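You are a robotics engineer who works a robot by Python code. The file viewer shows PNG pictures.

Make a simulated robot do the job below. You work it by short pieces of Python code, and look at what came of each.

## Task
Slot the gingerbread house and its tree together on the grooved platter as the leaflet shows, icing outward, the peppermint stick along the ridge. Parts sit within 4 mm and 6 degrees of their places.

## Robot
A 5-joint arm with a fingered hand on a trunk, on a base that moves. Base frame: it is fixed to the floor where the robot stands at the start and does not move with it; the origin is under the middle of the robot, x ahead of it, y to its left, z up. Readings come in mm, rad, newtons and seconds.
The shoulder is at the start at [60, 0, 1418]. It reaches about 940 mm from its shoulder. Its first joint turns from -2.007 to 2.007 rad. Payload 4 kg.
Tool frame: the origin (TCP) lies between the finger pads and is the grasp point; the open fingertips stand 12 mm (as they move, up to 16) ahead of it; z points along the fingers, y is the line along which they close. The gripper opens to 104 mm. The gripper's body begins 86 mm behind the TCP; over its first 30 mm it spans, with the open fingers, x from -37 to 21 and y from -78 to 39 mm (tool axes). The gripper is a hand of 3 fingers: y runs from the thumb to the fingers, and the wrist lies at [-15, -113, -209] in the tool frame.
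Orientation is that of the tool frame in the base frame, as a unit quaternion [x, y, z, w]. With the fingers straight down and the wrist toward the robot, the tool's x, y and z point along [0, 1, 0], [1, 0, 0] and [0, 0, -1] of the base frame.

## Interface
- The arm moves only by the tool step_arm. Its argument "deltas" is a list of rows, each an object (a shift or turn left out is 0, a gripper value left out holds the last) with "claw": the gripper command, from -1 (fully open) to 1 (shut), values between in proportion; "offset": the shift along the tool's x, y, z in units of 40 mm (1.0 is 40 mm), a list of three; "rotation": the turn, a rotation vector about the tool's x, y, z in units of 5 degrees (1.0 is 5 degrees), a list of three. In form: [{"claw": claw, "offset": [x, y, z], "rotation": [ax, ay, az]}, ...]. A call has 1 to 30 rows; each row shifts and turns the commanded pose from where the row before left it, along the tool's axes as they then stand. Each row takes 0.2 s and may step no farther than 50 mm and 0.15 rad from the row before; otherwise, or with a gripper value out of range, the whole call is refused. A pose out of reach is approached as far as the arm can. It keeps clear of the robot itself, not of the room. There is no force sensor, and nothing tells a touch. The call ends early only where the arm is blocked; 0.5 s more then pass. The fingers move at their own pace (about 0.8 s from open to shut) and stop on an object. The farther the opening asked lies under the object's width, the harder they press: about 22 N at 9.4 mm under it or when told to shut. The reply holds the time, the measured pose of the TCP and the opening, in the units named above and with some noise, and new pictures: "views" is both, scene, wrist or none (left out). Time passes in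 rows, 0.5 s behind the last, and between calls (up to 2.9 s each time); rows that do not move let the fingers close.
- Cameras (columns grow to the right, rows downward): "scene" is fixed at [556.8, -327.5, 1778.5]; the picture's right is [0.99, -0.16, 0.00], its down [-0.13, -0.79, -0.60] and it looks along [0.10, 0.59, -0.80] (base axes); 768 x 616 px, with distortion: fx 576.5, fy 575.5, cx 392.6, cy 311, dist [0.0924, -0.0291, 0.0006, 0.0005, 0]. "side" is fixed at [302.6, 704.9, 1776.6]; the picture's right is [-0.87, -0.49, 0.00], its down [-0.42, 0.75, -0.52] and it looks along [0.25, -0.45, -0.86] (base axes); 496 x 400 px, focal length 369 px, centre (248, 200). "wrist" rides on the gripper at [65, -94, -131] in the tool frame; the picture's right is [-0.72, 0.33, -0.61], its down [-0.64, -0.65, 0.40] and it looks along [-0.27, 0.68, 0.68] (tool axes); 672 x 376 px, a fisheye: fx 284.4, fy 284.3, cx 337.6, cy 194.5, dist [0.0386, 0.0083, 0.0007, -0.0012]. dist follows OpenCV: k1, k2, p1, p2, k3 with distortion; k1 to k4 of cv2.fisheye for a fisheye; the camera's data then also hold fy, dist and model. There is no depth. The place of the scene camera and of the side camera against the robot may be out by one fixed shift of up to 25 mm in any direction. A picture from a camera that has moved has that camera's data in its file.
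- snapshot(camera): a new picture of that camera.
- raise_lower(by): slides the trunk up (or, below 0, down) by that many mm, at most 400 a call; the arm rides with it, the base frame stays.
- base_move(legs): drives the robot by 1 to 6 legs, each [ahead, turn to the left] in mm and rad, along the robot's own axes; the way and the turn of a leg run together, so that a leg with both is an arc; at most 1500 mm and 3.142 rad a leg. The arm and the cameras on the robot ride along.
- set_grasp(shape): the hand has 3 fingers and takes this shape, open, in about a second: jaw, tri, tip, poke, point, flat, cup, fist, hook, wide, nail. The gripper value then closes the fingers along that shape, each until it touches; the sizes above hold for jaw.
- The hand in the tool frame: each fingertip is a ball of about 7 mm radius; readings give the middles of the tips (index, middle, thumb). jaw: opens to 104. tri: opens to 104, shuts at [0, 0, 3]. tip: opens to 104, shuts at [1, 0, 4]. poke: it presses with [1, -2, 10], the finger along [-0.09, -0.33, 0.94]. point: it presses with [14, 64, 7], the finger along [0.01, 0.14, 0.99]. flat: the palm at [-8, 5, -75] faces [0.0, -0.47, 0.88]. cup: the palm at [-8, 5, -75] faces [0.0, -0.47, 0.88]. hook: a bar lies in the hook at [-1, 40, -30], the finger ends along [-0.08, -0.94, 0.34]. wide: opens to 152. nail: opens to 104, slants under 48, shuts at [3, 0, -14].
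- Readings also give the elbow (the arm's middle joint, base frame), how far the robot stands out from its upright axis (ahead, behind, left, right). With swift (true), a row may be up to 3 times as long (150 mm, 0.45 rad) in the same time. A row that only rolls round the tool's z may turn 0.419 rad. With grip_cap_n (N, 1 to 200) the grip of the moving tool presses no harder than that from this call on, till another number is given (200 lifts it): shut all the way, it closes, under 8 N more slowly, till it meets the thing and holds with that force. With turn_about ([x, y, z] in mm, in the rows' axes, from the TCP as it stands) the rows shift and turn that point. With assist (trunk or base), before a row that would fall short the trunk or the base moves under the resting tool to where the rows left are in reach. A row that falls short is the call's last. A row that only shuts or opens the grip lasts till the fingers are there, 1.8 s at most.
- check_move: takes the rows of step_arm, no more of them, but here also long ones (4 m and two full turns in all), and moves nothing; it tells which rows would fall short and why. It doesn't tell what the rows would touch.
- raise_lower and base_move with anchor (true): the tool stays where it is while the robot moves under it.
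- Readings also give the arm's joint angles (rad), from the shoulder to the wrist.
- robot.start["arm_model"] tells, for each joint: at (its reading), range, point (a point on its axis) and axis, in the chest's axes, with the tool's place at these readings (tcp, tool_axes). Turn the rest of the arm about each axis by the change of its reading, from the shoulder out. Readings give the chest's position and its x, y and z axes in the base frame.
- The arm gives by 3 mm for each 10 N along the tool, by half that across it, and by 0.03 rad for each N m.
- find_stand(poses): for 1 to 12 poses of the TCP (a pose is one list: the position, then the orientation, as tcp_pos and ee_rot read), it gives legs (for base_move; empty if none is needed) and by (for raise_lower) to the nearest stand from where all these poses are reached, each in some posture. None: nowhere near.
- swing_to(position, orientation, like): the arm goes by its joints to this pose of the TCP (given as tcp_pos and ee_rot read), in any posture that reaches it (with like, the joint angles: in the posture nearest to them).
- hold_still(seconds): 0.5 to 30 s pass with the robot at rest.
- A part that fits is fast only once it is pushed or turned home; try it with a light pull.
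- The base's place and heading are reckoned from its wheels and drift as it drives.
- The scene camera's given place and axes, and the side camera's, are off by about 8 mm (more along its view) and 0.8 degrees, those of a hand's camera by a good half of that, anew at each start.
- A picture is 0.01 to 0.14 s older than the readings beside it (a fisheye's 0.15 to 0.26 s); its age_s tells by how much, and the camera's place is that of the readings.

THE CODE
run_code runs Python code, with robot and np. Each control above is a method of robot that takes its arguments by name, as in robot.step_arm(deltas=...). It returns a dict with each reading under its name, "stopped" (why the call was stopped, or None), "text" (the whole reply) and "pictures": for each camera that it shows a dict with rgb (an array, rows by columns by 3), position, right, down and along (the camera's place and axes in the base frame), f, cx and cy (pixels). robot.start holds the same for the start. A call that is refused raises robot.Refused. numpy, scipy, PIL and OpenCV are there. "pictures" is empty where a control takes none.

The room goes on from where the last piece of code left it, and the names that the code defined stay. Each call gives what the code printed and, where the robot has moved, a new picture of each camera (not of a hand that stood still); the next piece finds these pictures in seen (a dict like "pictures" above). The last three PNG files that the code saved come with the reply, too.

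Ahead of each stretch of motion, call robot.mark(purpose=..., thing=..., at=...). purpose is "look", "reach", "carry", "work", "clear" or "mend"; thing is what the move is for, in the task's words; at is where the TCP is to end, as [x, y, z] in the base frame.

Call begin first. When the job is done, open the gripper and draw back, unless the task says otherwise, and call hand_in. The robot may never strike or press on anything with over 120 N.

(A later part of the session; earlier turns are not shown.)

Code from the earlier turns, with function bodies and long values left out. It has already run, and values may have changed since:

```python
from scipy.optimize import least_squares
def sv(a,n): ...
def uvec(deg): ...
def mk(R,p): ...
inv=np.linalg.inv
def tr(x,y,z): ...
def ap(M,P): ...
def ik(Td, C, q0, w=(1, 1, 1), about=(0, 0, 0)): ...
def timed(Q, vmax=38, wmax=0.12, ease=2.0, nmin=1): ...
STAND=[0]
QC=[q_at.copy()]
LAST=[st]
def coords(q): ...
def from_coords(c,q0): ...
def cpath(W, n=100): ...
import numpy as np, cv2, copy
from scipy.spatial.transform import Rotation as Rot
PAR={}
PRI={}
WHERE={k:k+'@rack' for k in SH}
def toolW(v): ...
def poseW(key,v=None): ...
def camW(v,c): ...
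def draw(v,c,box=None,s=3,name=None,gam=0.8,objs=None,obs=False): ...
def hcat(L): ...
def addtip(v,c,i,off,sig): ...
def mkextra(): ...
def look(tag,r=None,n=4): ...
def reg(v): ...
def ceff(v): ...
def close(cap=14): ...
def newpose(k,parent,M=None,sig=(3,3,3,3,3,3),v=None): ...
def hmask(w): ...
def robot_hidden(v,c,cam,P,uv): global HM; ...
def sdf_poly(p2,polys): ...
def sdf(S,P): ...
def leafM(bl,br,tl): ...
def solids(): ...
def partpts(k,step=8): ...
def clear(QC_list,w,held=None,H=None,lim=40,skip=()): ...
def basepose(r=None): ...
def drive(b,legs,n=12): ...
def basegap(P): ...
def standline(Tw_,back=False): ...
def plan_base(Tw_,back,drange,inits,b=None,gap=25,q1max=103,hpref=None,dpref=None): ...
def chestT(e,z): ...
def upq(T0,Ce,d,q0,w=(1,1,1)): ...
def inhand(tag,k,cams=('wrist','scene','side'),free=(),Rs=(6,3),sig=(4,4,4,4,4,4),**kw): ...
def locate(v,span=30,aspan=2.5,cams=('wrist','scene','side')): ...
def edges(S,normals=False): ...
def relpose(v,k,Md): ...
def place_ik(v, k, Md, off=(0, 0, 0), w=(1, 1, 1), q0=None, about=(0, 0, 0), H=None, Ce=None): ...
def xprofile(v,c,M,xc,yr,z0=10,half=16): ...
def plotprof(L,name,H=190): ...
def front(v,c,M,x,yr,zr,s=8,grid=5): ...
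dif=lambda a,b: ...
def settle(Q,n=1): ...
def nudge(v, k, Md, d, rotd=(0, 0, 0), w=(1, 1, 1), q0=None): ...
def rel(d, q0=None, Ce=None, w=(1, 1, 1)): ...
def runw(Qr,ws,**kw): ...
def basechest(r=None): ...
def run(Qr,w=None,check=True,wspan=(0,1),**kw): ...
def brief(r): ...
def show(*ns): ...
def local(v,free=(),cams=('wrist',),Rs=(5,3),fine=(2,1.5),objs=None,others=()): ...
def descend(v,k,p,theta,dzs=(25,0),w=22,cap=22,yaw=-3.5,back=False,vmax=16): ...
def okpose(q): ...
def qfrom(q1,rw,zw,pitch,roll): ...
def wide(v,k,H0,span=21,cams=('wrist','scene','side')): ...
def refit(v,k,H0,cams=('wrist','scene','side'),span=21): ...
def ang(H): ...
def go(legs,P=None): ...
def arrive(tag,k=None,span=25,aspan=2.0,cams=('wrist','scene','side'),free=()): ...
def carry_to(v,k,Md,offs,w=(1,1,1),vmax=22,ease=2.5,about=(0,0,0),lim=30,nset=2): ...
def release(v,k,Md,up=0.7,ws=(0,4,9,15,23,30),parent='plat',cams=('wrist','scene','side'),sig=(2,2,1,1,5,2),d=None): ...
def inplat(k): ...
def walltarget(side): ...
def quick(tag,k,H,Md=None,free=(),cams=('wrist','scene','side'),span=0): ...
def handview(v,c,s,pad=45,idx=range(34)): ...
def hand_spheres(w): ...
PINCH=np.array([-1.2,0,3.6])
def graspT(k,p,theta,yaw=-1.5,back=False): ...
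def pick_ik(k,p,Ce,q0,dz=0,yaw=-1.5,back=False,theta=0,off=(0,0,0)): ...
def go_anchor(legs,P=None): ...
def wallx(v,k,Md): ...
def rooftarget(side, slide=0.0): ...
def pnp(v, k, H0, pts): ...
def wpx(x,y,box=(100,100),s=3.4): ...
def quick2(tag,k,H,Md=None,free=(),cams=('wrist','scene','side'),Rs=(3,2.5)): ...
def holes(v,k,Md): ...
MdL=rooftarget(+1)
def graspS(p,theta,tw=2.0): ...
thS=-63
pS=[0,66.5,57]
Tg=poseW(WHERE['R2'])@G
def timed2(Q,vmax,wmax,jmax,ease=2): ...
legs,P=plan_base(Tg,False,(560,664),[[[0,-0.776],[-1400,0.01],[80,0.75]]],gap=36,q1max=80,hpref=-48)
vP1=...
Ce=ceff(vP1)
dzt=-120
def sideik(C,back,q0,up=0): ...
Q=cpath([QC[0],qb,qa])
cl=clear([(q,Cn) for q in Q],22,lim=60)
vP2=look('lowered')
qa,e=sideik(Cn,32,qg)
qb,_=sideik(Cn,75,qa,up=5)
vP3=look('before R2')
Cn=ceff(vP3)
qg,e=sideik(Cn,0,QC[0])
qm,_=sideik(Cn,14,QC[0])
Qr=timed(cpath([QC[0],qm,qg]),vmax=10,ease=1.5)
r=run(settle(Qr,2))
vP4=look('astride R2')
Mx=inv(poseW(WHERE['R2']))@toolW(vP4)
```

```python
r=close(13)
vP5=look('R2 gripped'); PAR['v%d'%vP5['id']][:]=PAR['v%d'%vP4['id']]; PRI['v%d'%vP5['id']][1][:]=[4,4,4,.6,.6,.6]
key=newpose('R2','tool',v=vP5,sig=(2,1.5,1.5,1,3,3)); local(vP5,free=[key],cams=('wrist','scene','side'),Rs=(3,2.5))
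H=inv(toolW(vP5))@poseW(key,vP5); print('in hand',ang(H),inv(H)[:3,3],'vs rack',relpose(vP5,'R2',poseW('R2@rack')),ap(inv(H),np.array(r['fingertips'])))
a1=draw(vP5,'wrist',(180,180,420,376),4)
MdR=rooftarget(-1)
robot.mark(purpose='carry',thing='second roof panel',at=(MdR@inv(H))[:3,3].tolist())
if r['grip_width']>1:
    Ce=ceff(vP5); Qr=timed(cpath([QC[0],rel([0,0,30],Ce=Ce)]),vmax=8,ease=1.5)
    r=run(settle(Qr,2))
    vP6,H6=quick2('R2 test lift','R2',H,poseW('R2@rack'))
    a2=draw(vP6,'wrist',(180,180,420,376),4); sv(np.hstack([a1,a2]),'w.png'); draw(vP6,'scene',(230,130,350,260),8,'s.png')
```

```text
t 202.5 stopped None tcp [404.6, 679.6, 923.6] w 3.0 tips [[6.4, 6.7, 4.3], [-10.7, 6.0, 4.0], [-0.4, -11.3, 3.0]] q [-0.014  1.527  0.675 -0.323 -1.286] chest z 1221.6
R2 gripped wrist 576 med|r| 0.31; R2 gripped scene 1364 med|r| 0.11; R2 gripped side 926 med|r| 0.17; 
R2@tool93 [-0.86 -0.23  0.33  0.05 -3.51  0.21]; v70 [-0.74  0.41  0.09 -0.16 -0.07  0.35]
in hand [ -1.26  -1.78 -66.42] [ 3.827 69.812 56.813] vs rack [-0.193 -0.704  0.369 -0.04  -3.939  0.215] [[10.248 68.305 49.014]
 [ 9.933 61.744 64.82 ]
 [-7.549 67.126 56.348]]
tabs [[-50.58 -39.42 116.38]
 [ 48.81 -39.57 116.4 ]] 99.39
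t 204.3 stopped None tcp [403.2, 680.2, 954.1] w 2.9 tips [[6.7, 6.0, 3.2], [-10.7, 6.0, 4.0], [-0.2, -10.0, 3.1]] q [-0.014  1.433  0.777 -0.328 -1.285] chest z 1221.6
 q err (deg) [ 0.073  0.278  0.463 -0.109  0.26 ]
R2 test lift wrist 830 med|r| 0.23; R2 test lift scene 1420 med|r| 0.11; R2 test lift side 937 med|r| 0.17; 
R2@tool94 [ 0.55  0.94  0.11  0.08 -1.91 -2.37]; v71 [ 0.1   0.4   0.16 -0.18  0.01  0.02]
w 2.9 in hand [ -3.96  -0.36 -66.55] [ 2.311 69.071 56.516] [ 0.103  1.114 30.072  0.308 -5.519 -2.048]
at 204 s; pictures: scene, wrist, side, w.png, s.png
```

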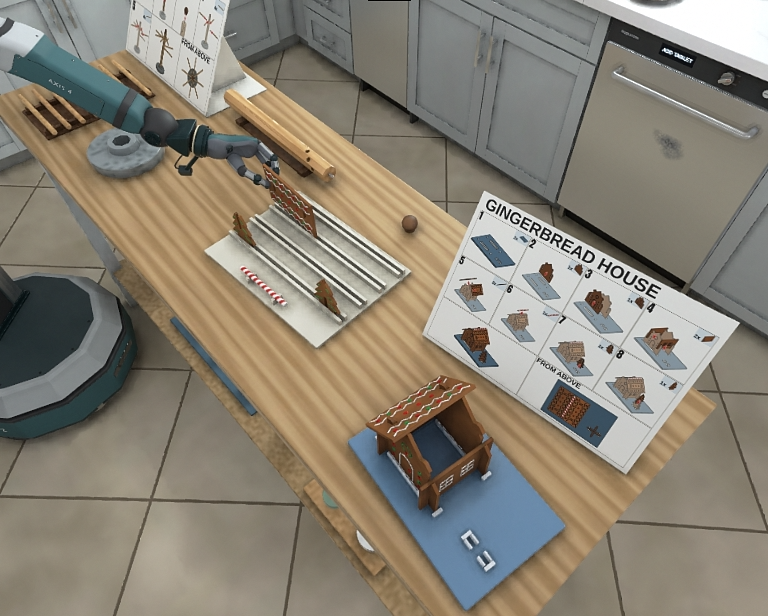

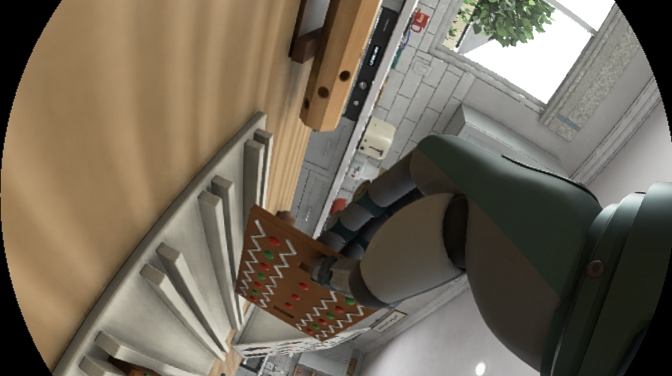

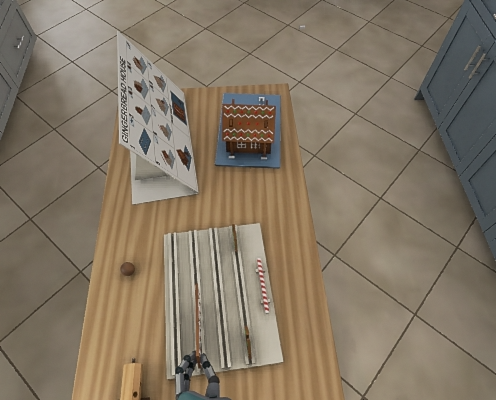

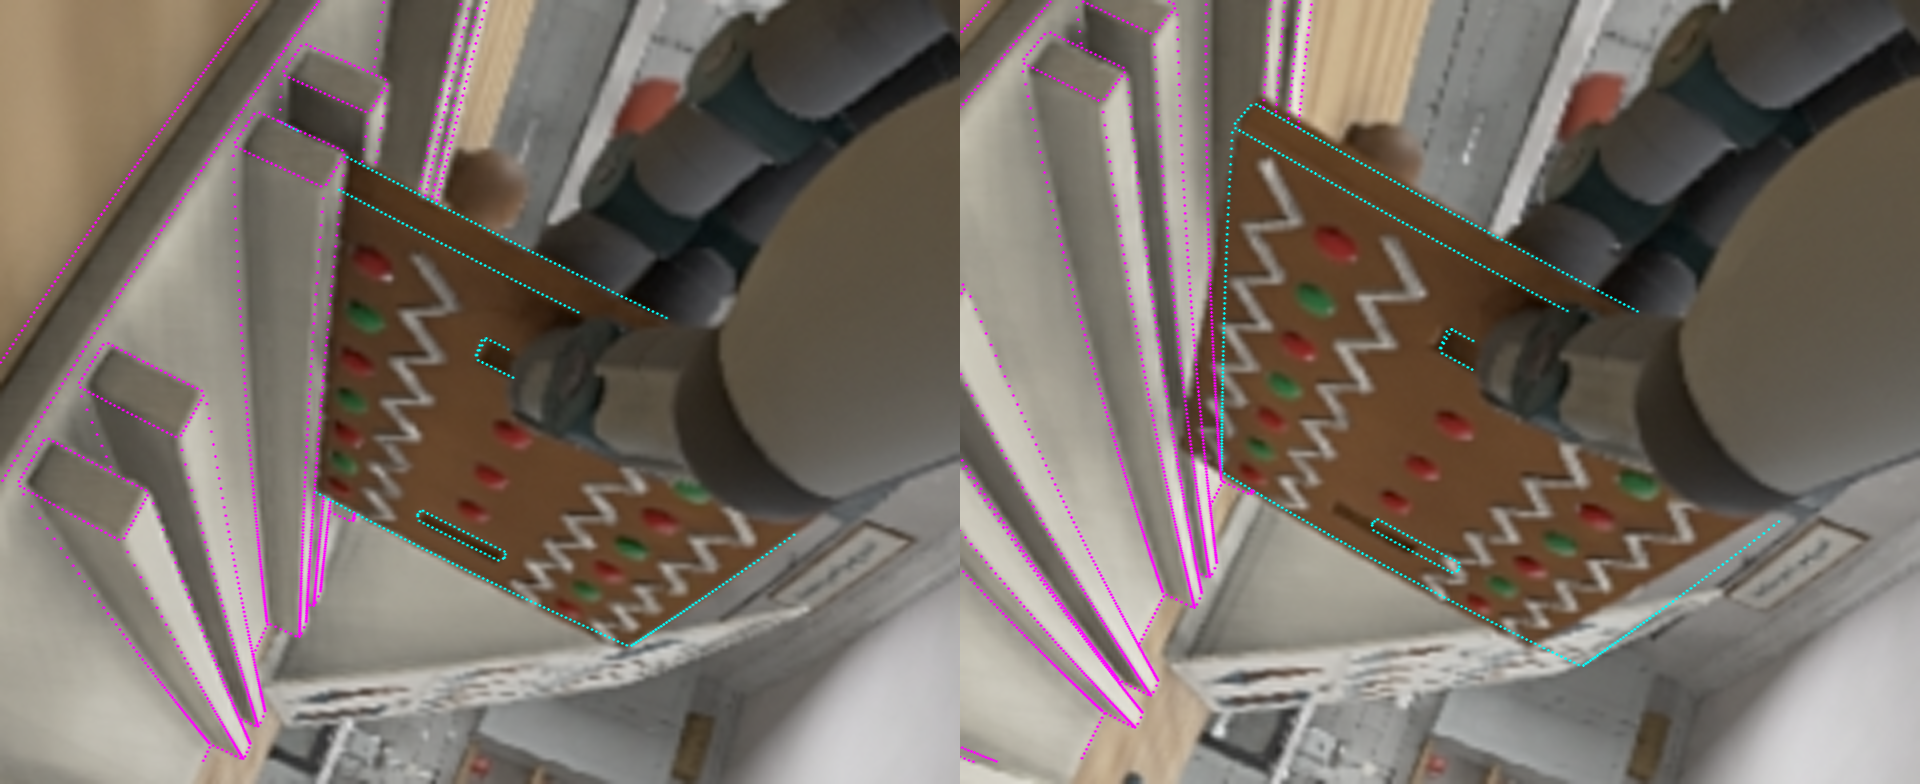

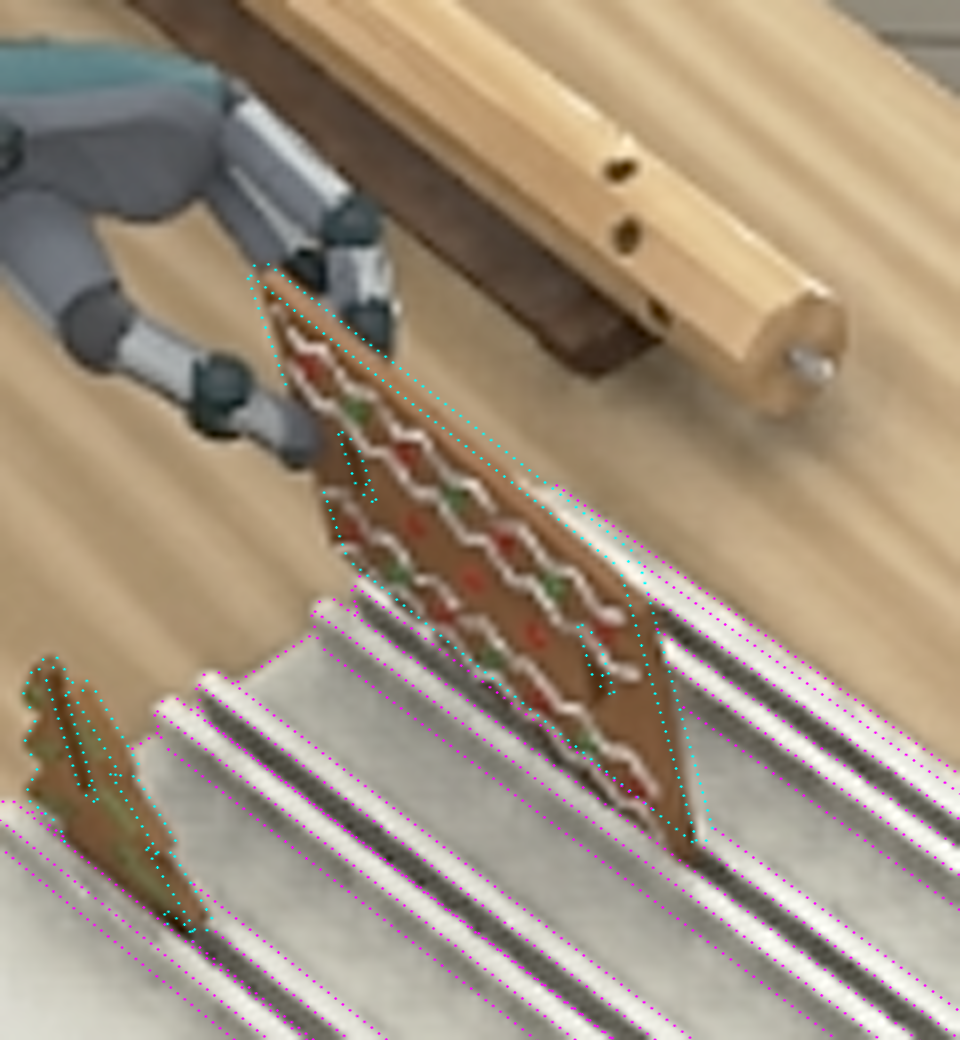

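```python
bx=(180,180)
pts=[('wrist',(-2.8,75.4,0),wpx(275,127,bx,4)),('wrist',(-2.8,-75.4,0),wpx(220,452,bx,4)),('wrist',(-2.8,-75.4,105.4),wpx(575,641,bx,4)),
     ('scene',(-2.8,75.4,105.4),wpx(258,280,(230,130),8)),('scene',(2.8,-75.4,105.4),wpx(652,608,(230,130),8))]
H1=pnp(vP6,'R2',H,pts)
key=newpose('R2','tool',M=toolW(vP6)@H1,v=vP6,sig=(3,3,3,3,3,3)); local(vP6,free=[key],cams=('wrist','scene','side'),Rs=(2.5,2))
H6=inv(toolW(vP6))@poseW(key,vP6); print('in hand',ang(H6),inv(H6)[:3,3],relpose(vP6,'R2',poseW('R2@rack')),ap(inv(H6),np.array(r['fingertips'])))
Mr=inv(poseW('R2@rack'))@poseW(key,vP6); print('bottom corners',ap(Mr,np.array([[0,75.4,0],[0,-75.4,0]])))
draw(vP6,'wrist',(180,180,420,376),4,'w.png'); draw(vP6,'scene',(230,130,350,260),8,'s.png'); print(PAR['rack_s'] if 'rack_s' in PAR else [k for k in PAR if not '@' in k and not k.startswith('v')])
```

```text
pnp [-1.882  0.748 -5.226  5.347 -0.163 -2.179] 1.2722614790906164
R2 test lift wrist 856 med|r| 0.19; R2 test lift scene 1417 med|r| 0.11; R2 test lift side 929 med|r| 0.17; 
R2@tool95 [ 1.98 -1.4  -0.62 -0.03 -1.16 -0.67]; v71 [ 0.52  0.16 -0.82 -0.23 -0.01  0.16]
in hand [ -3.49   0.47 -71.74] [ 1.415 71.435 56.171] [ 0.107  5.224 24.243  5.507 -5.025 -2.415] [[ 7.021 70.65  48.484]
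 [ 8.088 64.456 64.729]
 [-8.529 68.16  55.942]]
bottom corners [[  2.959  80.209  31.607]
 [ -2.744 -69.762  16.879]]
['thick', 'slot', 'gable', 'wall', 'roof', 'tree', 'rackd', 'platd', 'groove', 'tgroove', 'scene', 'side', 'mount', 'rack', 'plat', 'stand0', 'stand1', 'stand2', 'stand3', 'stand4', 'stand5', 'stand6', 'stand7', 'stand8', 'stand9']
at 204 s; pictures: w.png, s.png
```

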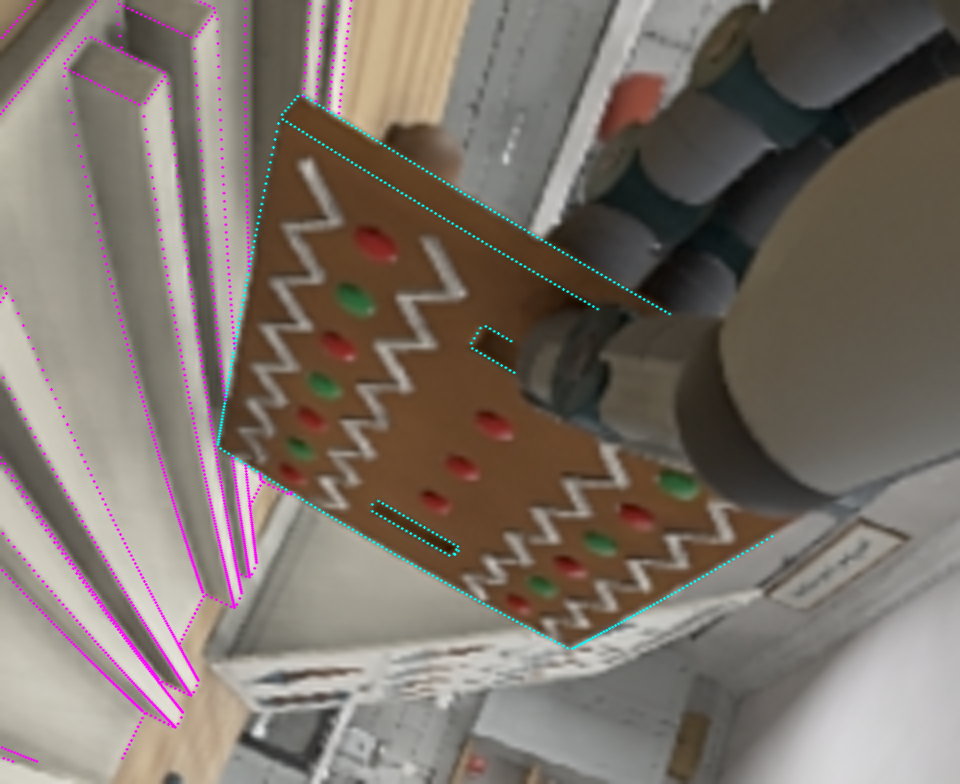

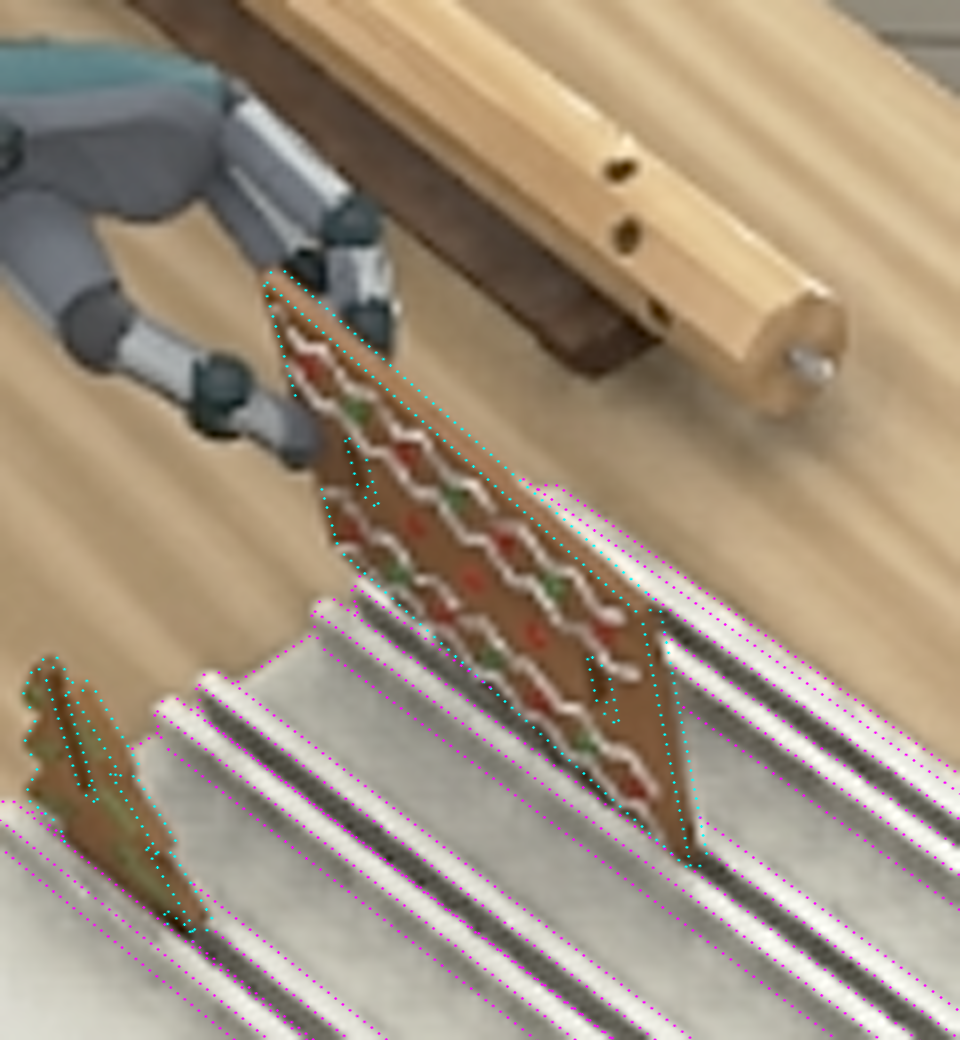

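```python
print(PAR['rackd'])
r=robot.raise_lower(by=117); LAST[0]=r; brief(r)
vP7,H=quick2('R2 lifted','R2',H6)
print(ap(inv(H),np.array(r['fingertips'])))
draw(vP7,'wrist',(180,180,420,376),4,'w.png')
```

```text
[178.999 263.637   8.     74.586  54.782   3.794   6.755  14.375 174.002]
t 206.3 stopped None tcp [404.7, 679.9, 1071.4] w 0.8 tips [[6.7, 6.0, 3.2], [-10.7, 6.0, 4.0], [-0.2, -10.0, 3.1]] q [-0.014  1.426  0.78  -0.325 -1.285] chest z 1335.7
R2 lifted wrist 1443 med|r| 0.08; R2 lifted scene 1533 med|r| 0.10; R2 lifted side 914 med|r| 0.16; 
R2@tool96 [-0.49  1.8  -2.13  1.84  0.56  0.08]; v72 [-0.08 -1.23 -0.19 -0.23  0.    0.14]
w 0.8 in hand [ -2.94   0.56 -73.58] [ 1.446 71.467 56.056] 
[[ 7.126 70.43  48.454]
 [ 8.025 64.757 64.898]
 [-8.5   68.199 55.835]]
at 206 s; pictures: scene, wrist, side, w.png
```

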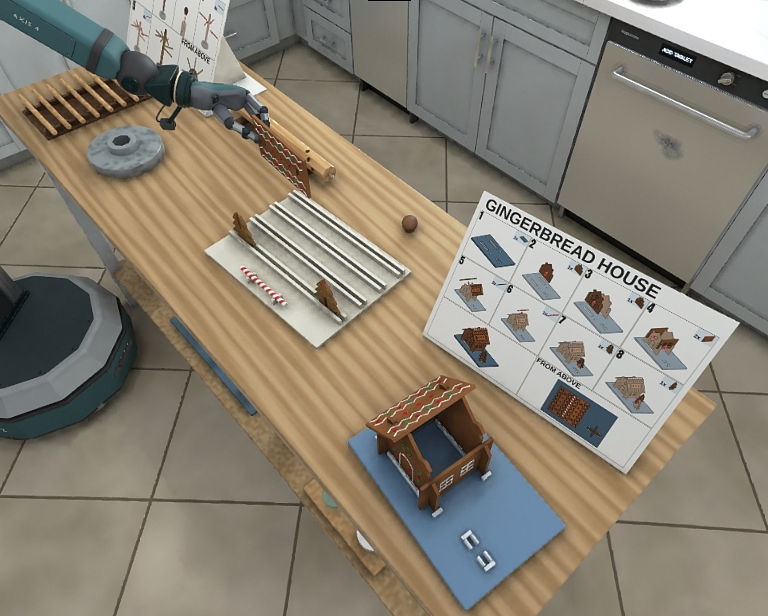

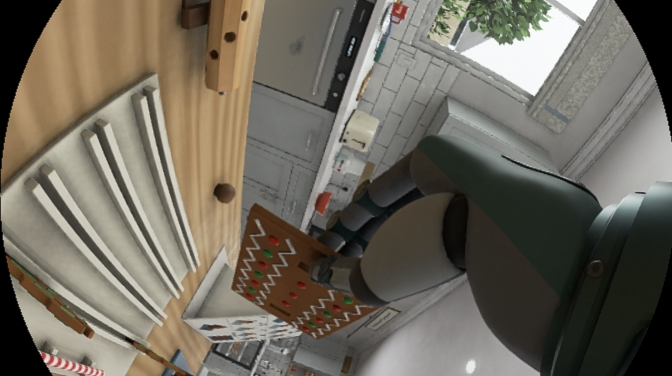

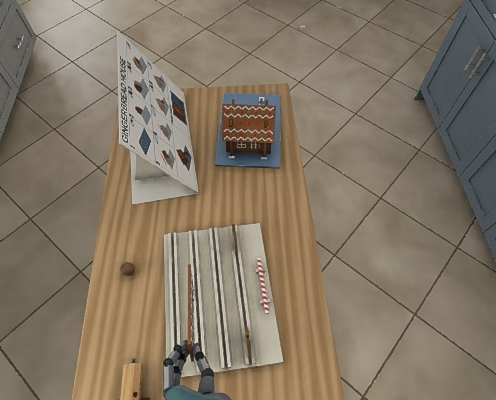

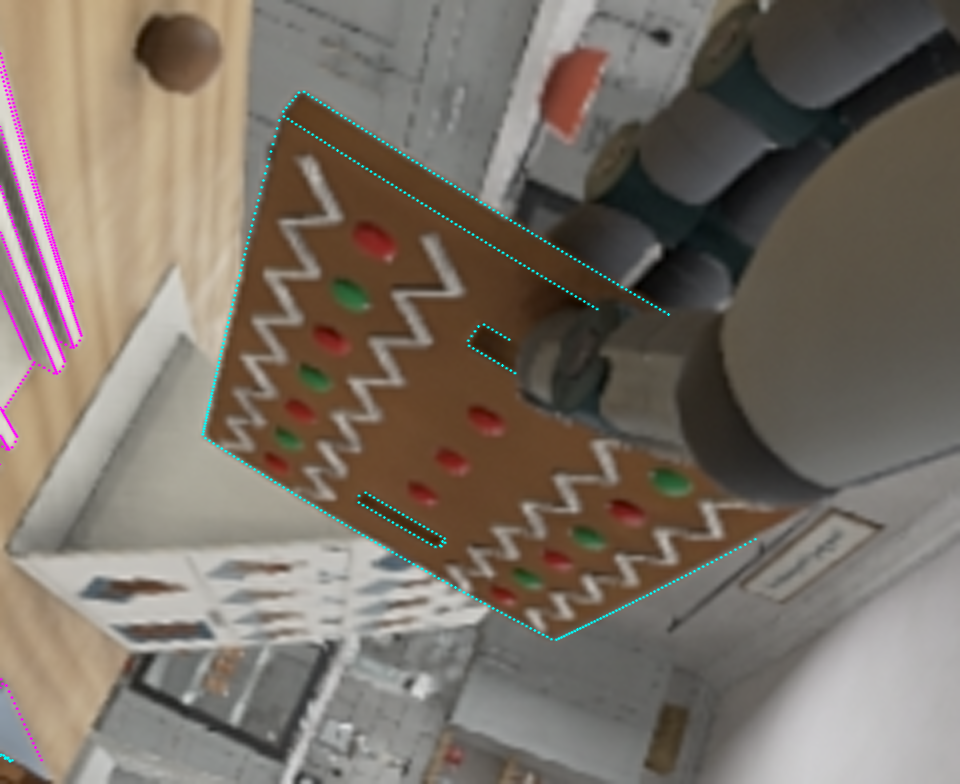

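```python
def placestand(Md,H,dist=330,q1=-75):
    w2,u2=standline(Md@inv(H)); az=np.degrees(np.arctan2(u2[1],u2[0])); sh=w2[:2]-dist*u2; h=az+q1; return np.r_[sh-60*uvec(h)[:2],h]
bb=placestand(MdR,H); Cp=chestT(bb,1335.7)
qq,e=place_ik(vP7,'R2',MdR,(0,0,0),q0=[-1.3,1.0,2.2,-0.9,-2.1],Ce=Cp); print(bb,qq,e,clear([(qq,Cp)],2,'R2',H,lim=30))
ct=coords(qq); ct[2]+=135; qt=from_coords(ct,qq); qt[0]=-0.55; print(qt,np.linalg.norm(ct[:2]-[60,0]))
Ce=ceff(vP7); Q=cpath([QC[0],qt]); cl=clear([(q,Ce) for q in Q],3,'R2',H,lim=150); print(cl)
Qr=timed(Q,vmax=42,wmax=0.1,ease=3); print(len(Qr))
assert min(x[0] for x in cl.values())>40
r=run(settle(Qr,1))
vP8,H8=quick2('R2 tilted','R2',H,cams=('wrist',),Rs=(4,3))
print(ap(inv(H8),np.array(r['fingertips'])))
draw(vP8,'wrist',(180,160,420,376),4,'w.png')
```

```text
[ -27.896 -374.214  -63.136] [-1.309  1.025  2.164 -0.961 -2.199] [ 0.     0.     0.     0.001  0.001 -0.001] {'part-G1': (-0.1, 0), 'hand-G2': (5.2, 0, 11), 'part-G2': (0.0, 0), 'hand-W1': (20.2, 0, 0), 'part-W1': (8.7, 0), 'hand-R1': (24.6, 0, 14), 'part-R1': (1.0, 0)}
[-0.55   0.586  2.343 -0.702 -2.199] 523.1129013603157
{'part-table': (134.4, 0), 'part-pole': (141.9, 0), 'hand-TA': (141.2, 0, 24), 'part-TA': (112.6, 12), 'part-rack': (114.5, 0), 'hand-disc': (135.9, 27, 46), 'part-disc': (120.2, 60), 'part-leaflet2': (130.7, 99)}
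19
t 210.5 stopped None tcp [67.0, 1021.5, 1120.8] w 1.8 tips [[6.7, 6.0, 3.2], [-11.2, 4.7, 4.2], [-0.2, -10.0, 3.1]] q [-0.552  0.588  2.347 -0.705 -2.194] chest z 1335.6
 q err (deg) [-0.115  0.122  0.233 -0.172  0.291]
R2 tilted wrist 334 med|r| 0.13; 
R2@tool97 [-0.28  0.53 -1.08  2.06  0.27 -0.36]; v73 [-1.8   0.49  2.6  -0.06  0.01  0.04]
w 1.8 in hand [ -2.78   0.98 -75.64] [ 1.008 72.955 54.559] 
[[ 6.73  71.681 47.025]
 [ 6.316 66.255 64.157]
 [-8.916 69.617 54.411]]
at 210 s; pictures: scene, wrist, side, w.png
```

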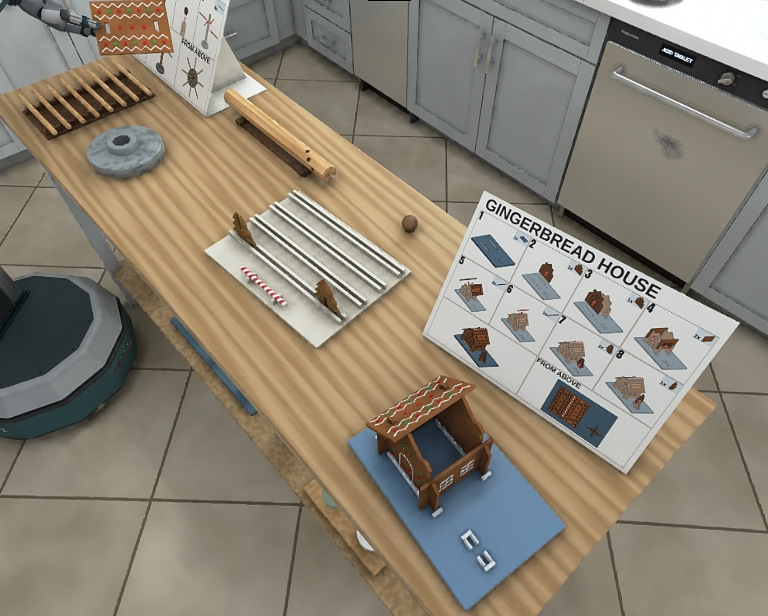

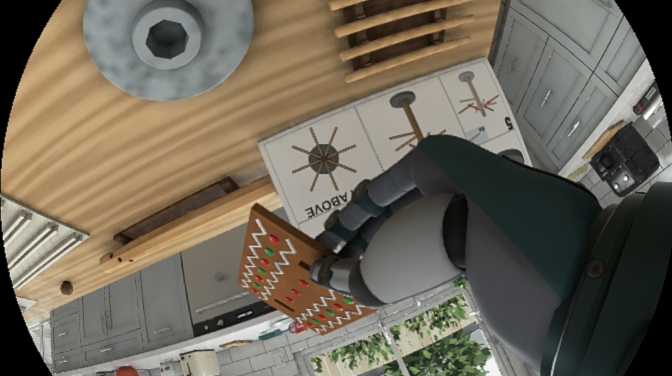

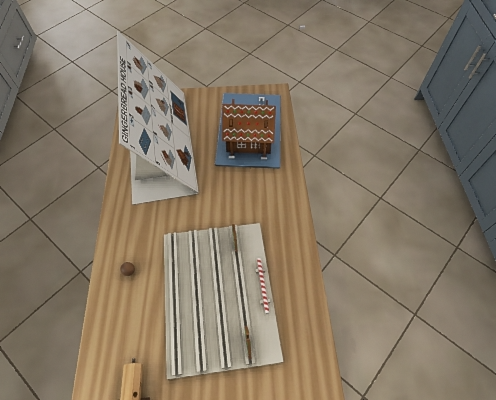

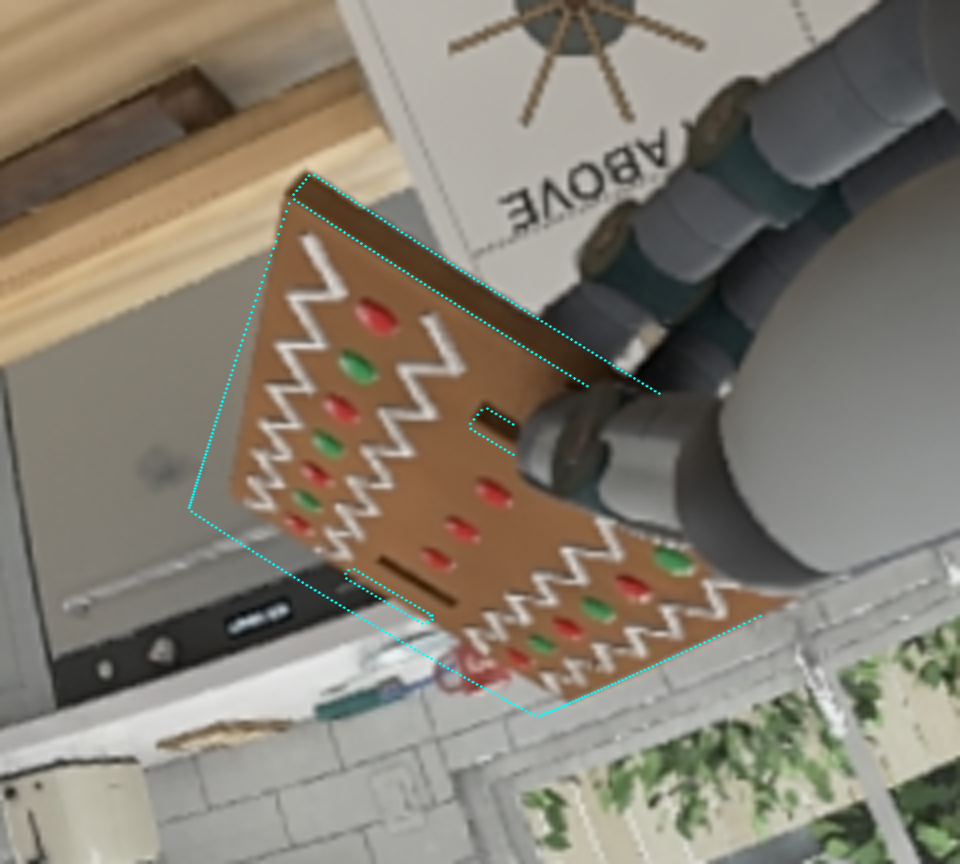

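```python
bx=(180,160)
pts=[('wrist',(-2.8,75.4,0),wpx(286,195,bx,4)),('wrist',(-2.8,-75.4,0),wpx(230,493,bx,4)),('wrist',(-2.8,-75.4,105.4),wpx(560,704,bx,4)),('wrist',(-2.8,-49.8,41.7),wpx(379,559,bx,4))]
H1=pnp(vP8,'R2',H,pts)
key=newpose('R2','tool',M=toolW(vP8)@H1,v=vP8,sig=(3,3,3,3,3,3)); PAR['v%d'%vP8['id']][:]=0; local(vP8,free=[key],cams=('wrist',),Rs=(2.5,2))
H8=inv(toolW(vP8))@poseW(key,vP8); print('in hand',ang(H8),inv(H8)[:3,3],ap(inv(H8),np.array(r['fingertips'])))
print('turn since lift (part axes)',np.degrees(Rot.from_matrix((inv(H)@H8)[:3,:3]).as_rotvec()))
draw(vP8,'wrist',(180,160,420,376),4,'w.png')
# sweets: learn their places on the panel from a well fitted picture
from scipy import ndimage as ndi
def sweets(v):
    im=np.asarray(v['wrist']['rgb'],np.float32); R_,G_,B_=im[...,0],im[...,1],im[...,2]; out=[]
    for col,m in (('r',(R_>2.1*G_)&(R_>70)),('g',(G_>1.02*R_)&(G_>1.25*B_)&(G_>45))):
        m=m.copy(); m[:170]=0; m[:,:190]=0; m[:,480:]=0; L,n=ndi.label(m)
        for i in range(1,n+1):
            yy,xx=np.nonzero(L==i)
            if 5<=len(xx)<=130: out.append((col,xx.mean(),yy.mean(),len(xx)))
    return out
print(np.round([s[1:] for s in sweets(vP7)],1).T); print(np.round([s[1:] for s in sweets(vP8)],1).T)
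print([m for m in dir(camW(vP7,'wrist')) if not m.startswith('_')])
```

```text
pnp [ 6.69  -7.713  0.482 -1.212 -2.954  2.43 ] 0.914294908750378
R2 tilted wrist 406 med|r| 0.11; 
R2@tool98 [-3.14  6.87  0.79  0.41  1.18  0.51]; v73 [-1.83  0.49  2.55 -0.06  0.    0.04]
in hand [ -3.76  -2.77 -72.75] [ 1.076 72.712 56.148] [[ 6.462 71.503 48.359]
 [ 6.293 65.233 65.204]
 [-9.027 69.96  56.19 ]]
turn since lift (part axes) [-0.841 -1.758  2.942]
[[273.3 262.3 254.5 300.9 292.3 248.7 285.1 335.8 318.2 305.5 267.2 258.5 251.6 347.3 326.9 311.6]
 [240.1 265.2 282.4 285.  294.6 295.7 303.  308.  319.2 328.4 253.8 274.7 289.8 300.3 314.4 324.7]
 [ 71.   40.   33.   36.   36.   22.   26.   25.   24.   15.   48.   29.   19.   46.   25.   18. ]]
[[274.4 265.3 259.2 303.2 254.3 295.2 288.9 337.6 321.5 308.8 299.4 269.  261.6 460.1 256.2 347.8 329.  426.8 314.8 428.6 435.3 352.4 317.5 377.2 392.4]
 [238.9 262.  278.4 283.  290.5 291.9 299.3 306.  316.3 323.7 329.4 251.6 270.7 281.8 284.9 299.7 312.1 311.8 320.6 332.3 337.1 361.9 363.6 359.7 362.3]
 [ 54.   34.   18.   41.   12.   33.   23.   31.   27.   15.   17.   49.   29.  101.   20.   48.   28.    6.   18.   20.   10.   78.   90.   15.   14. ]]
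['R', 'copy', 'cx', 'cy', 'dist', 'f', 'fy', 'model', 'moved', 'plane', 'pos', 'proj', 'ray']
at 210 s; pictures: w.png
```

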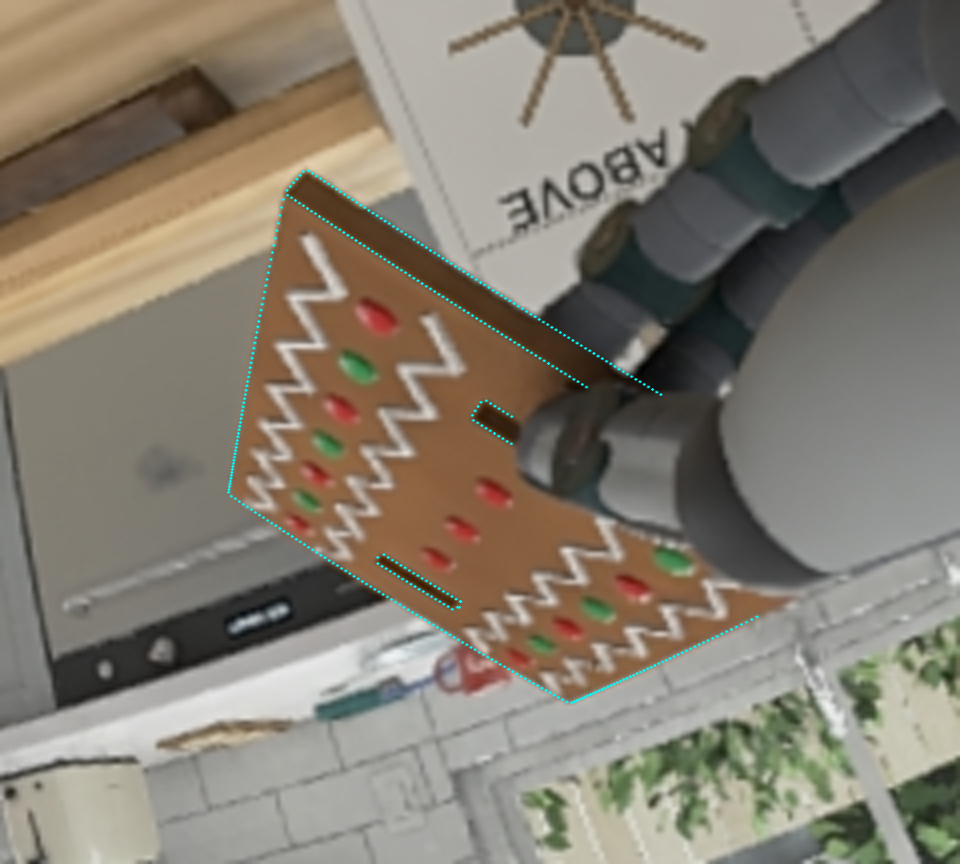

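```python
def sweetpts(v,H,x=-3.6):
    cam=camW(v,'wrist'); M=toolW(v)@H; Mi=inv(M); o=ap(Mi,np.array(cam.pos)); out=[]
    for c,u,w_,n in sweets(v):
        d=Mi[:3,:3]@np.array(cam.ray(np.array([[u,w_]]))).reshape(3); t=(x-o[0])/d[0]; out.append((c,o+t*d))
    return out
H7=inv(toolW(vP7))@poseW(vP7['where']['R2'],vP7); SW=sweetpts(vP7,H7); print(np.round([p for c,p in SW],1).T)
def sweetfit(v,H0,span=9):
    cam=camW(v,'wrist'); T=toolW(v); det=sweets(v); D={c:np.array([(u,w_) for cc,u,w_,n in det if cc==c]) for c in 'rg'}; Pp=np.array([p for c,p in SW]); col=np.array([c for c,p in SW])
    def Hx(x): return tr(*PINCH)@mk(Rot.from_rotvec(np.radians(x[3:])).as_matrix(),x[:3])@tr(*(-np.array(PINCH)))@H0
    def match(x):
        uv=cam.proj(ap(T@Hx(x),Pp)); m=np.zeros_like(uv)
        for c in 'rg':
            i=col==c; d=np.linalg.norm(uv[i][:,None]-D[c][None],axis=-1); m[i]=D[c][d.argmin(1)]
        return uv,m
    g=np.arange(-span,span+.1,1.5); best=(1e9,None)
    for a in g:
        for b_ in g:
            for c_ in g:
                x=np.array([0,0,0,a,b_,c_]); uv,m=match(x); s=np.minimum(np.linalg.norm(uv-m,axis=1),5).sum()
                if s<best[0]: best=(s,x)
    x=best[1]
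    for it in range(3):
        uv,m=match(x); x=least_squares(lambda x:np.r_[(cam.proj(ap(T@Hx(x),Pp))-m).ravel(),x[:3]*0.15],x,loss='soft_l1',f_scale=0.4).x
    uv,m=match(x); print('sweets: med px',np.median(np.linalg.norm(uv-m,axis=1)).round(2),'move',x.round(2)); return Hx(x)
for v in (vP6,vP7,vP8):
    Hs=sweetfit(v,H7); print(v['tag'],ang(Hs),inv(Hs)[:3,3])
H=H8
bb=placestand(MdR,H); print(bb)
Tp=MdR@inv(H)
legs,P=plan_base(Tp,False,(310,370),[[[-80,-0.85],[1450,0],[30,0.5]],[[-100,-0.8],[1400,-0.1],[100,0.6]]],gap=24,q1max=78,dpref=335)
print(P[::6].round(),basegap(P).round()); print(clear([(QC[0],chestT(p,1335.6)) for p in P],3,'R2',H,lim=150))
```

```text
[[ -3.6  -3.6  -3.6  -3.6  -3.6  -3.6  -3.6  -3.6  -3.6  -3.6  -3.6  -3.6  -3.6  -3.6  -3.6  -3.6]
 [ 59.9  19.3 -19.9  24.5   0.5 -60.  -24.6  19.4 -19.4 -59.2  39.4  -0.3 -40.3  39.8  -0.4 -40.4]
 [ 20.9  21.   20.9  52.7  52.6  20.8  52.7  84.8  84.3  85.   20.9  21.3  21.1  85.   85.1  85.3]]
sweets: med px 0.27 move [ 0.04 -0.28 -1.1   0.18 -1.7   0.25]
R2 test lift [ -3.21   0.64 -71.87] [ 1.727 70.424 55.853]
sweets: med px 0.0 move [0. 0. 0. 0. 0. 0.]
R2 lifted [ -2.94   0.56 -73.58] [ 1.446 71.467 56.056]
sweets: med px 0.36 move [-0.07  0.03 -0.1  -3.36 -0.88  0.74]
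R2 tilted [ -3.66  -2.85 -72.89] [ 1.609 71.394 56.009]
[ -32.052 -334.487  -67.403]
legs [[-82.639, -0.722], [1434.407, -0.205], [0.0, 0.538]] end [ -33.4 -333.9  -70.4] az 7.6 wrist dist 334 wrist z 1120 lat 0.0 gap 24.0
[[ 130. 1016.  -48.]
 [ 109. 1051.  -69.]
 [ 101. 1092.  -90.]
 [  70.  375.  -95.]
 [ -33. -334. -101.]
 [ -33. -334.  -86.]
 [ -33. -334.  -70.]] [ 27.  31.  35.  39.  36.  33.  31.  29.  27.  26.  25.  24.  24.  24.  26.  30.  37.  45.  56.  68.  83. 100. 119. 140. 163. 161. 160. 159. 158. 158. 159.
 160. 161. 163. 165. 168. 171.]
{'part-leaflet2': (128.7, 0), 'part-disc': (145.0, 3)}
at 210 s; pictures: none, as the robot has not moved
```

```python
H=sweetfit(vP8,H7); H=tr(0,0,0)@H; Tp=MdR@inv(H)
legs,P=plan_base(Tp,False,(310,370),[[[-110,-0.85],[1450,0],[10,0.5]]],gap=27,q1max=76,dpref=335)
print(basegap(P).round())
if basegap(P).min()>25 and abs(legs[0][0])<200:
    r=go(legs,P)
    vP9=look('at house'); 
    Hs=sweetfit(vP9,H); key=newpose('R2','tool',M=toolW(vP9)@Hs,v=vP9); print(ang(Hs),inv(Hs)[:3,3])
    draw(vP9,'wrist',(0,0,672,376),2.2,'w.png')
```

```text
sweets: med px 0.36 move [-0.07  0.03 -0.1  -3.36 -0.88  0.74]
legs [[-91.402, -0.724], [1443.089, -0.196], [0.0, 0.568]] end [ -34.3 -335.   -68.4] az 7.6 wrist dist 334 wrist z 1119 lat 0.0 gap 27.0
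[ 27.  32.  36.  40.  37.  35.  33.  31.  30.  29.  28.  27.  27.  27.  29.  34.  40.  48.  59.  71.  86. 102. 120. 141. 163. 162. 160. 160. 159. 160. 160.
 161. 163. 165. 168. 171. 174.]
t 221.3 stopped None tcp [748.1, -360.0, 1120.9] w 2.7 tips [[6.5, 5.4, 2.9], [-9.2, 4.9, 3.1], [1.8, -9.8, 3.0]] q [-0.55   0.585  2.349 -0.703 -2.194] chest z 1335.3
reckoned [   5.158 -346.297  -66.657] planned [ -34.34  -335.004  -68.359]
sweets: med px 0.47 move [ 1.45 -1.55 -2.61 -2.63  0.06  0.15]
[ -3.81  -5.47 -73.12] [ 3.156 68.355 56.48 ]
at 221 s; pictures: scene, wrist, side, w.png
```

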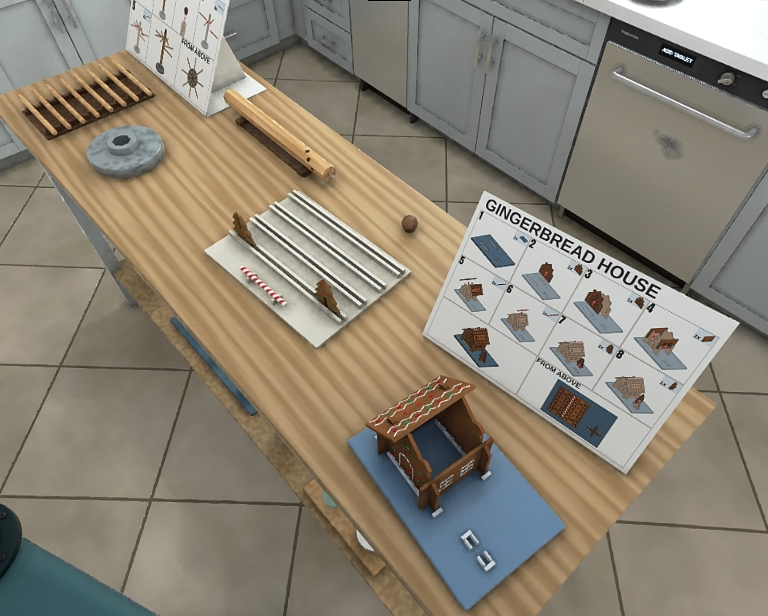

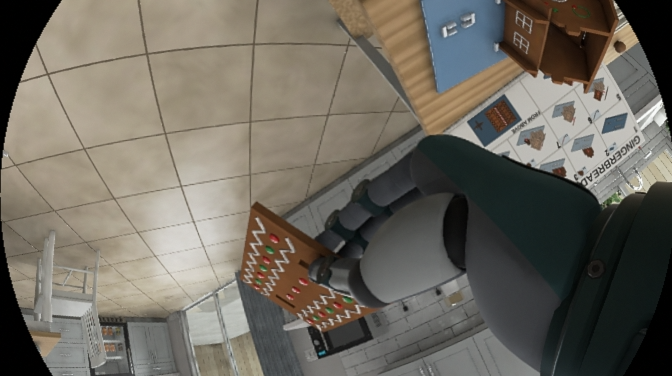

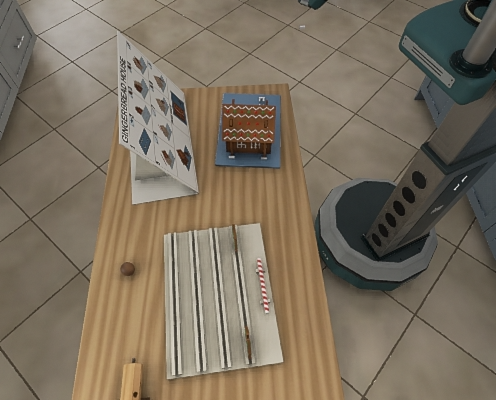

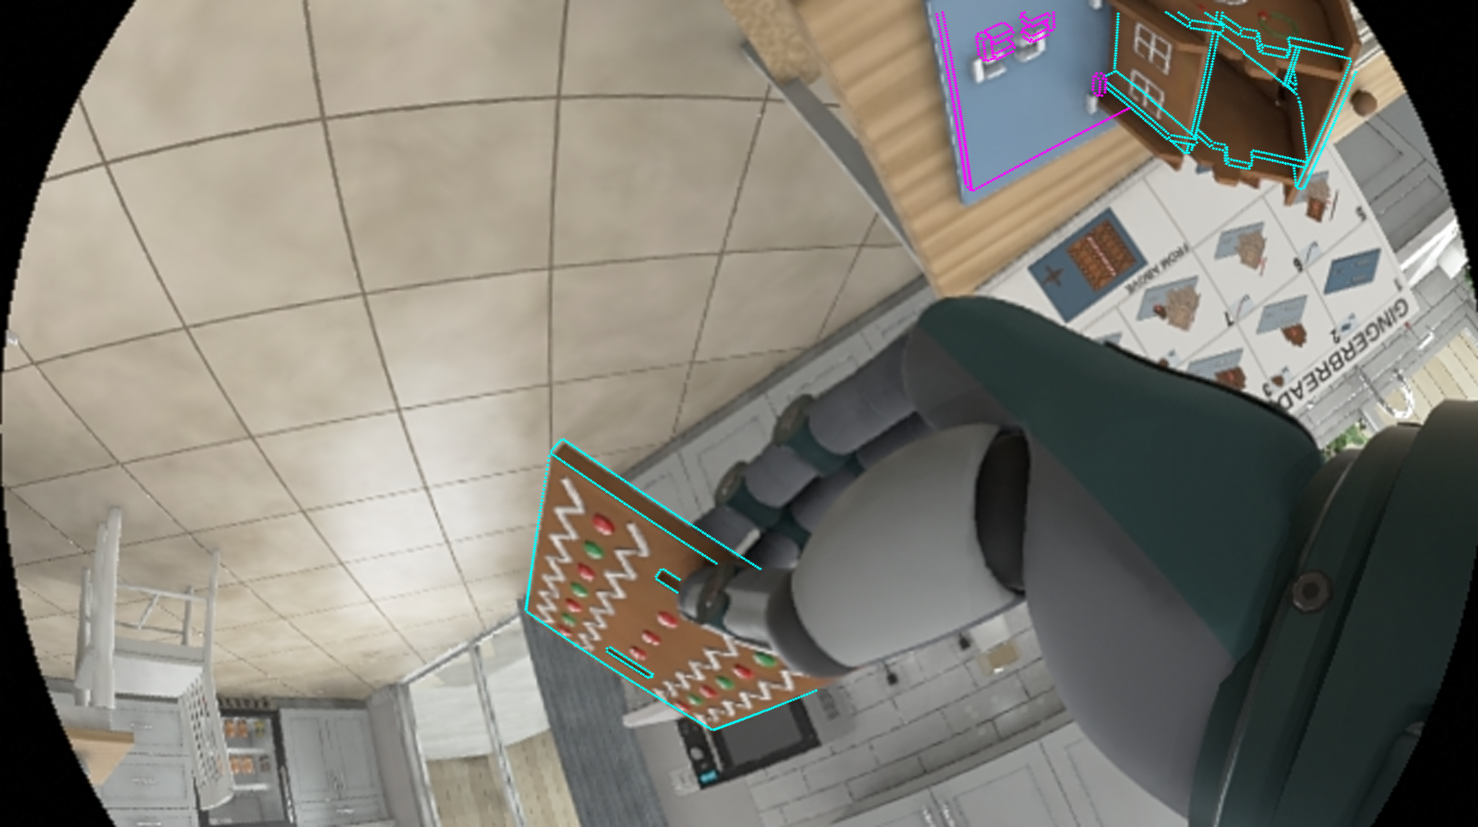

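```python
locate(vP9,45,3); local(vP9,free=['stand%d'%STAND[0],key],cams=('wrist',),Rs=(4,3)); print(basepose())
H=inv(toolW(vP9))@poseW(key,vP9); print(ang(H),inv(H)[:3,3],ap(inv(H),np.array(r['fingertips'])))
draw(vP9,'wrist',(200,0,672,376),3,'w.png')
Ce=ceff(vP9); MdR=rooftarget(-1)
for w in ((1,1,1),(2,1,1),(2,1,0.5)):
    qq,e=place_ik(vP9,'R2',MdR,(0,0,0),w,q0=[-1.3,1.0,2.2,-0.9,-2.1],about=(0,0,53)); print(qq,e[3:],clear([(qq,Ce)],2,'R2',H,lim=30))
```

```text
located [-22.5  -0.5] -1.1
at house wrist 614 med|r| 0.14; 
R2@tool99 [ 1.06 -4.14  0.38 -0.24 -0.18 -0.48]; stand10 [-24.59  -1.86  -3.01]; v74 [ 0.76  0.87  0.23  0.02 -0.   -0.05]
[ -25.396 -328.325  -67.598]
[ -4.13  -5.06 -72.91] [ 1.662 72.27  56.407] [[ 6.303 71.115 48.861]
 [ 6.918 66.257 63.787]
 [-8.469 70.568 54.746]]
tabs [[-50.58 -39.42 116.38]
 [ 48.81 -39.57 116.4 ]] 99.39
[-1.296  1.052  2.166 -1.028 -2.265] [-0.578 -0.557  0.757] {'part-G1': (0.1, 0), 'hand-G2': (5.4, 0, 11), 'part-G2': (1.2, 0), 'hand-W1': (19.8, 0, 0), 'part-W1': (8.1, 0), 'hand-R1': (25.4, 0, 14), 'part-R1': (0.8, 0)}
[-1.296  1.045  2.167 -1.016 -2.26 ] [-0.18  -0.703  0.951] {'part-G1': (-0.1, 0), 'hand-G2': (5.3, 0, 11), 'part-G2': (1.5, 0), 'hand-W1': (20.3, 0, 0), 'part-W1': (7.7, 0), 'hand-R1': (24.7, 0, 14), 'part-R1': (1.0, 0)}
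[-1.296  1.04   2.168 -1.003 -2.268] [-0.065 -0.257  1.371] {'part-G1': (-0.2, 0), 'hand-G2': (5.4, 0, 11), 'part-G2': (1.5, 0), 'hand-W1': (20.5, 0, 0), 'part-W1': (7.6, 0), 'hand-R1': (24.8, 0, 14), 'part-R1': (0.8, 0)}
at 221 s; pictures: w.png
```

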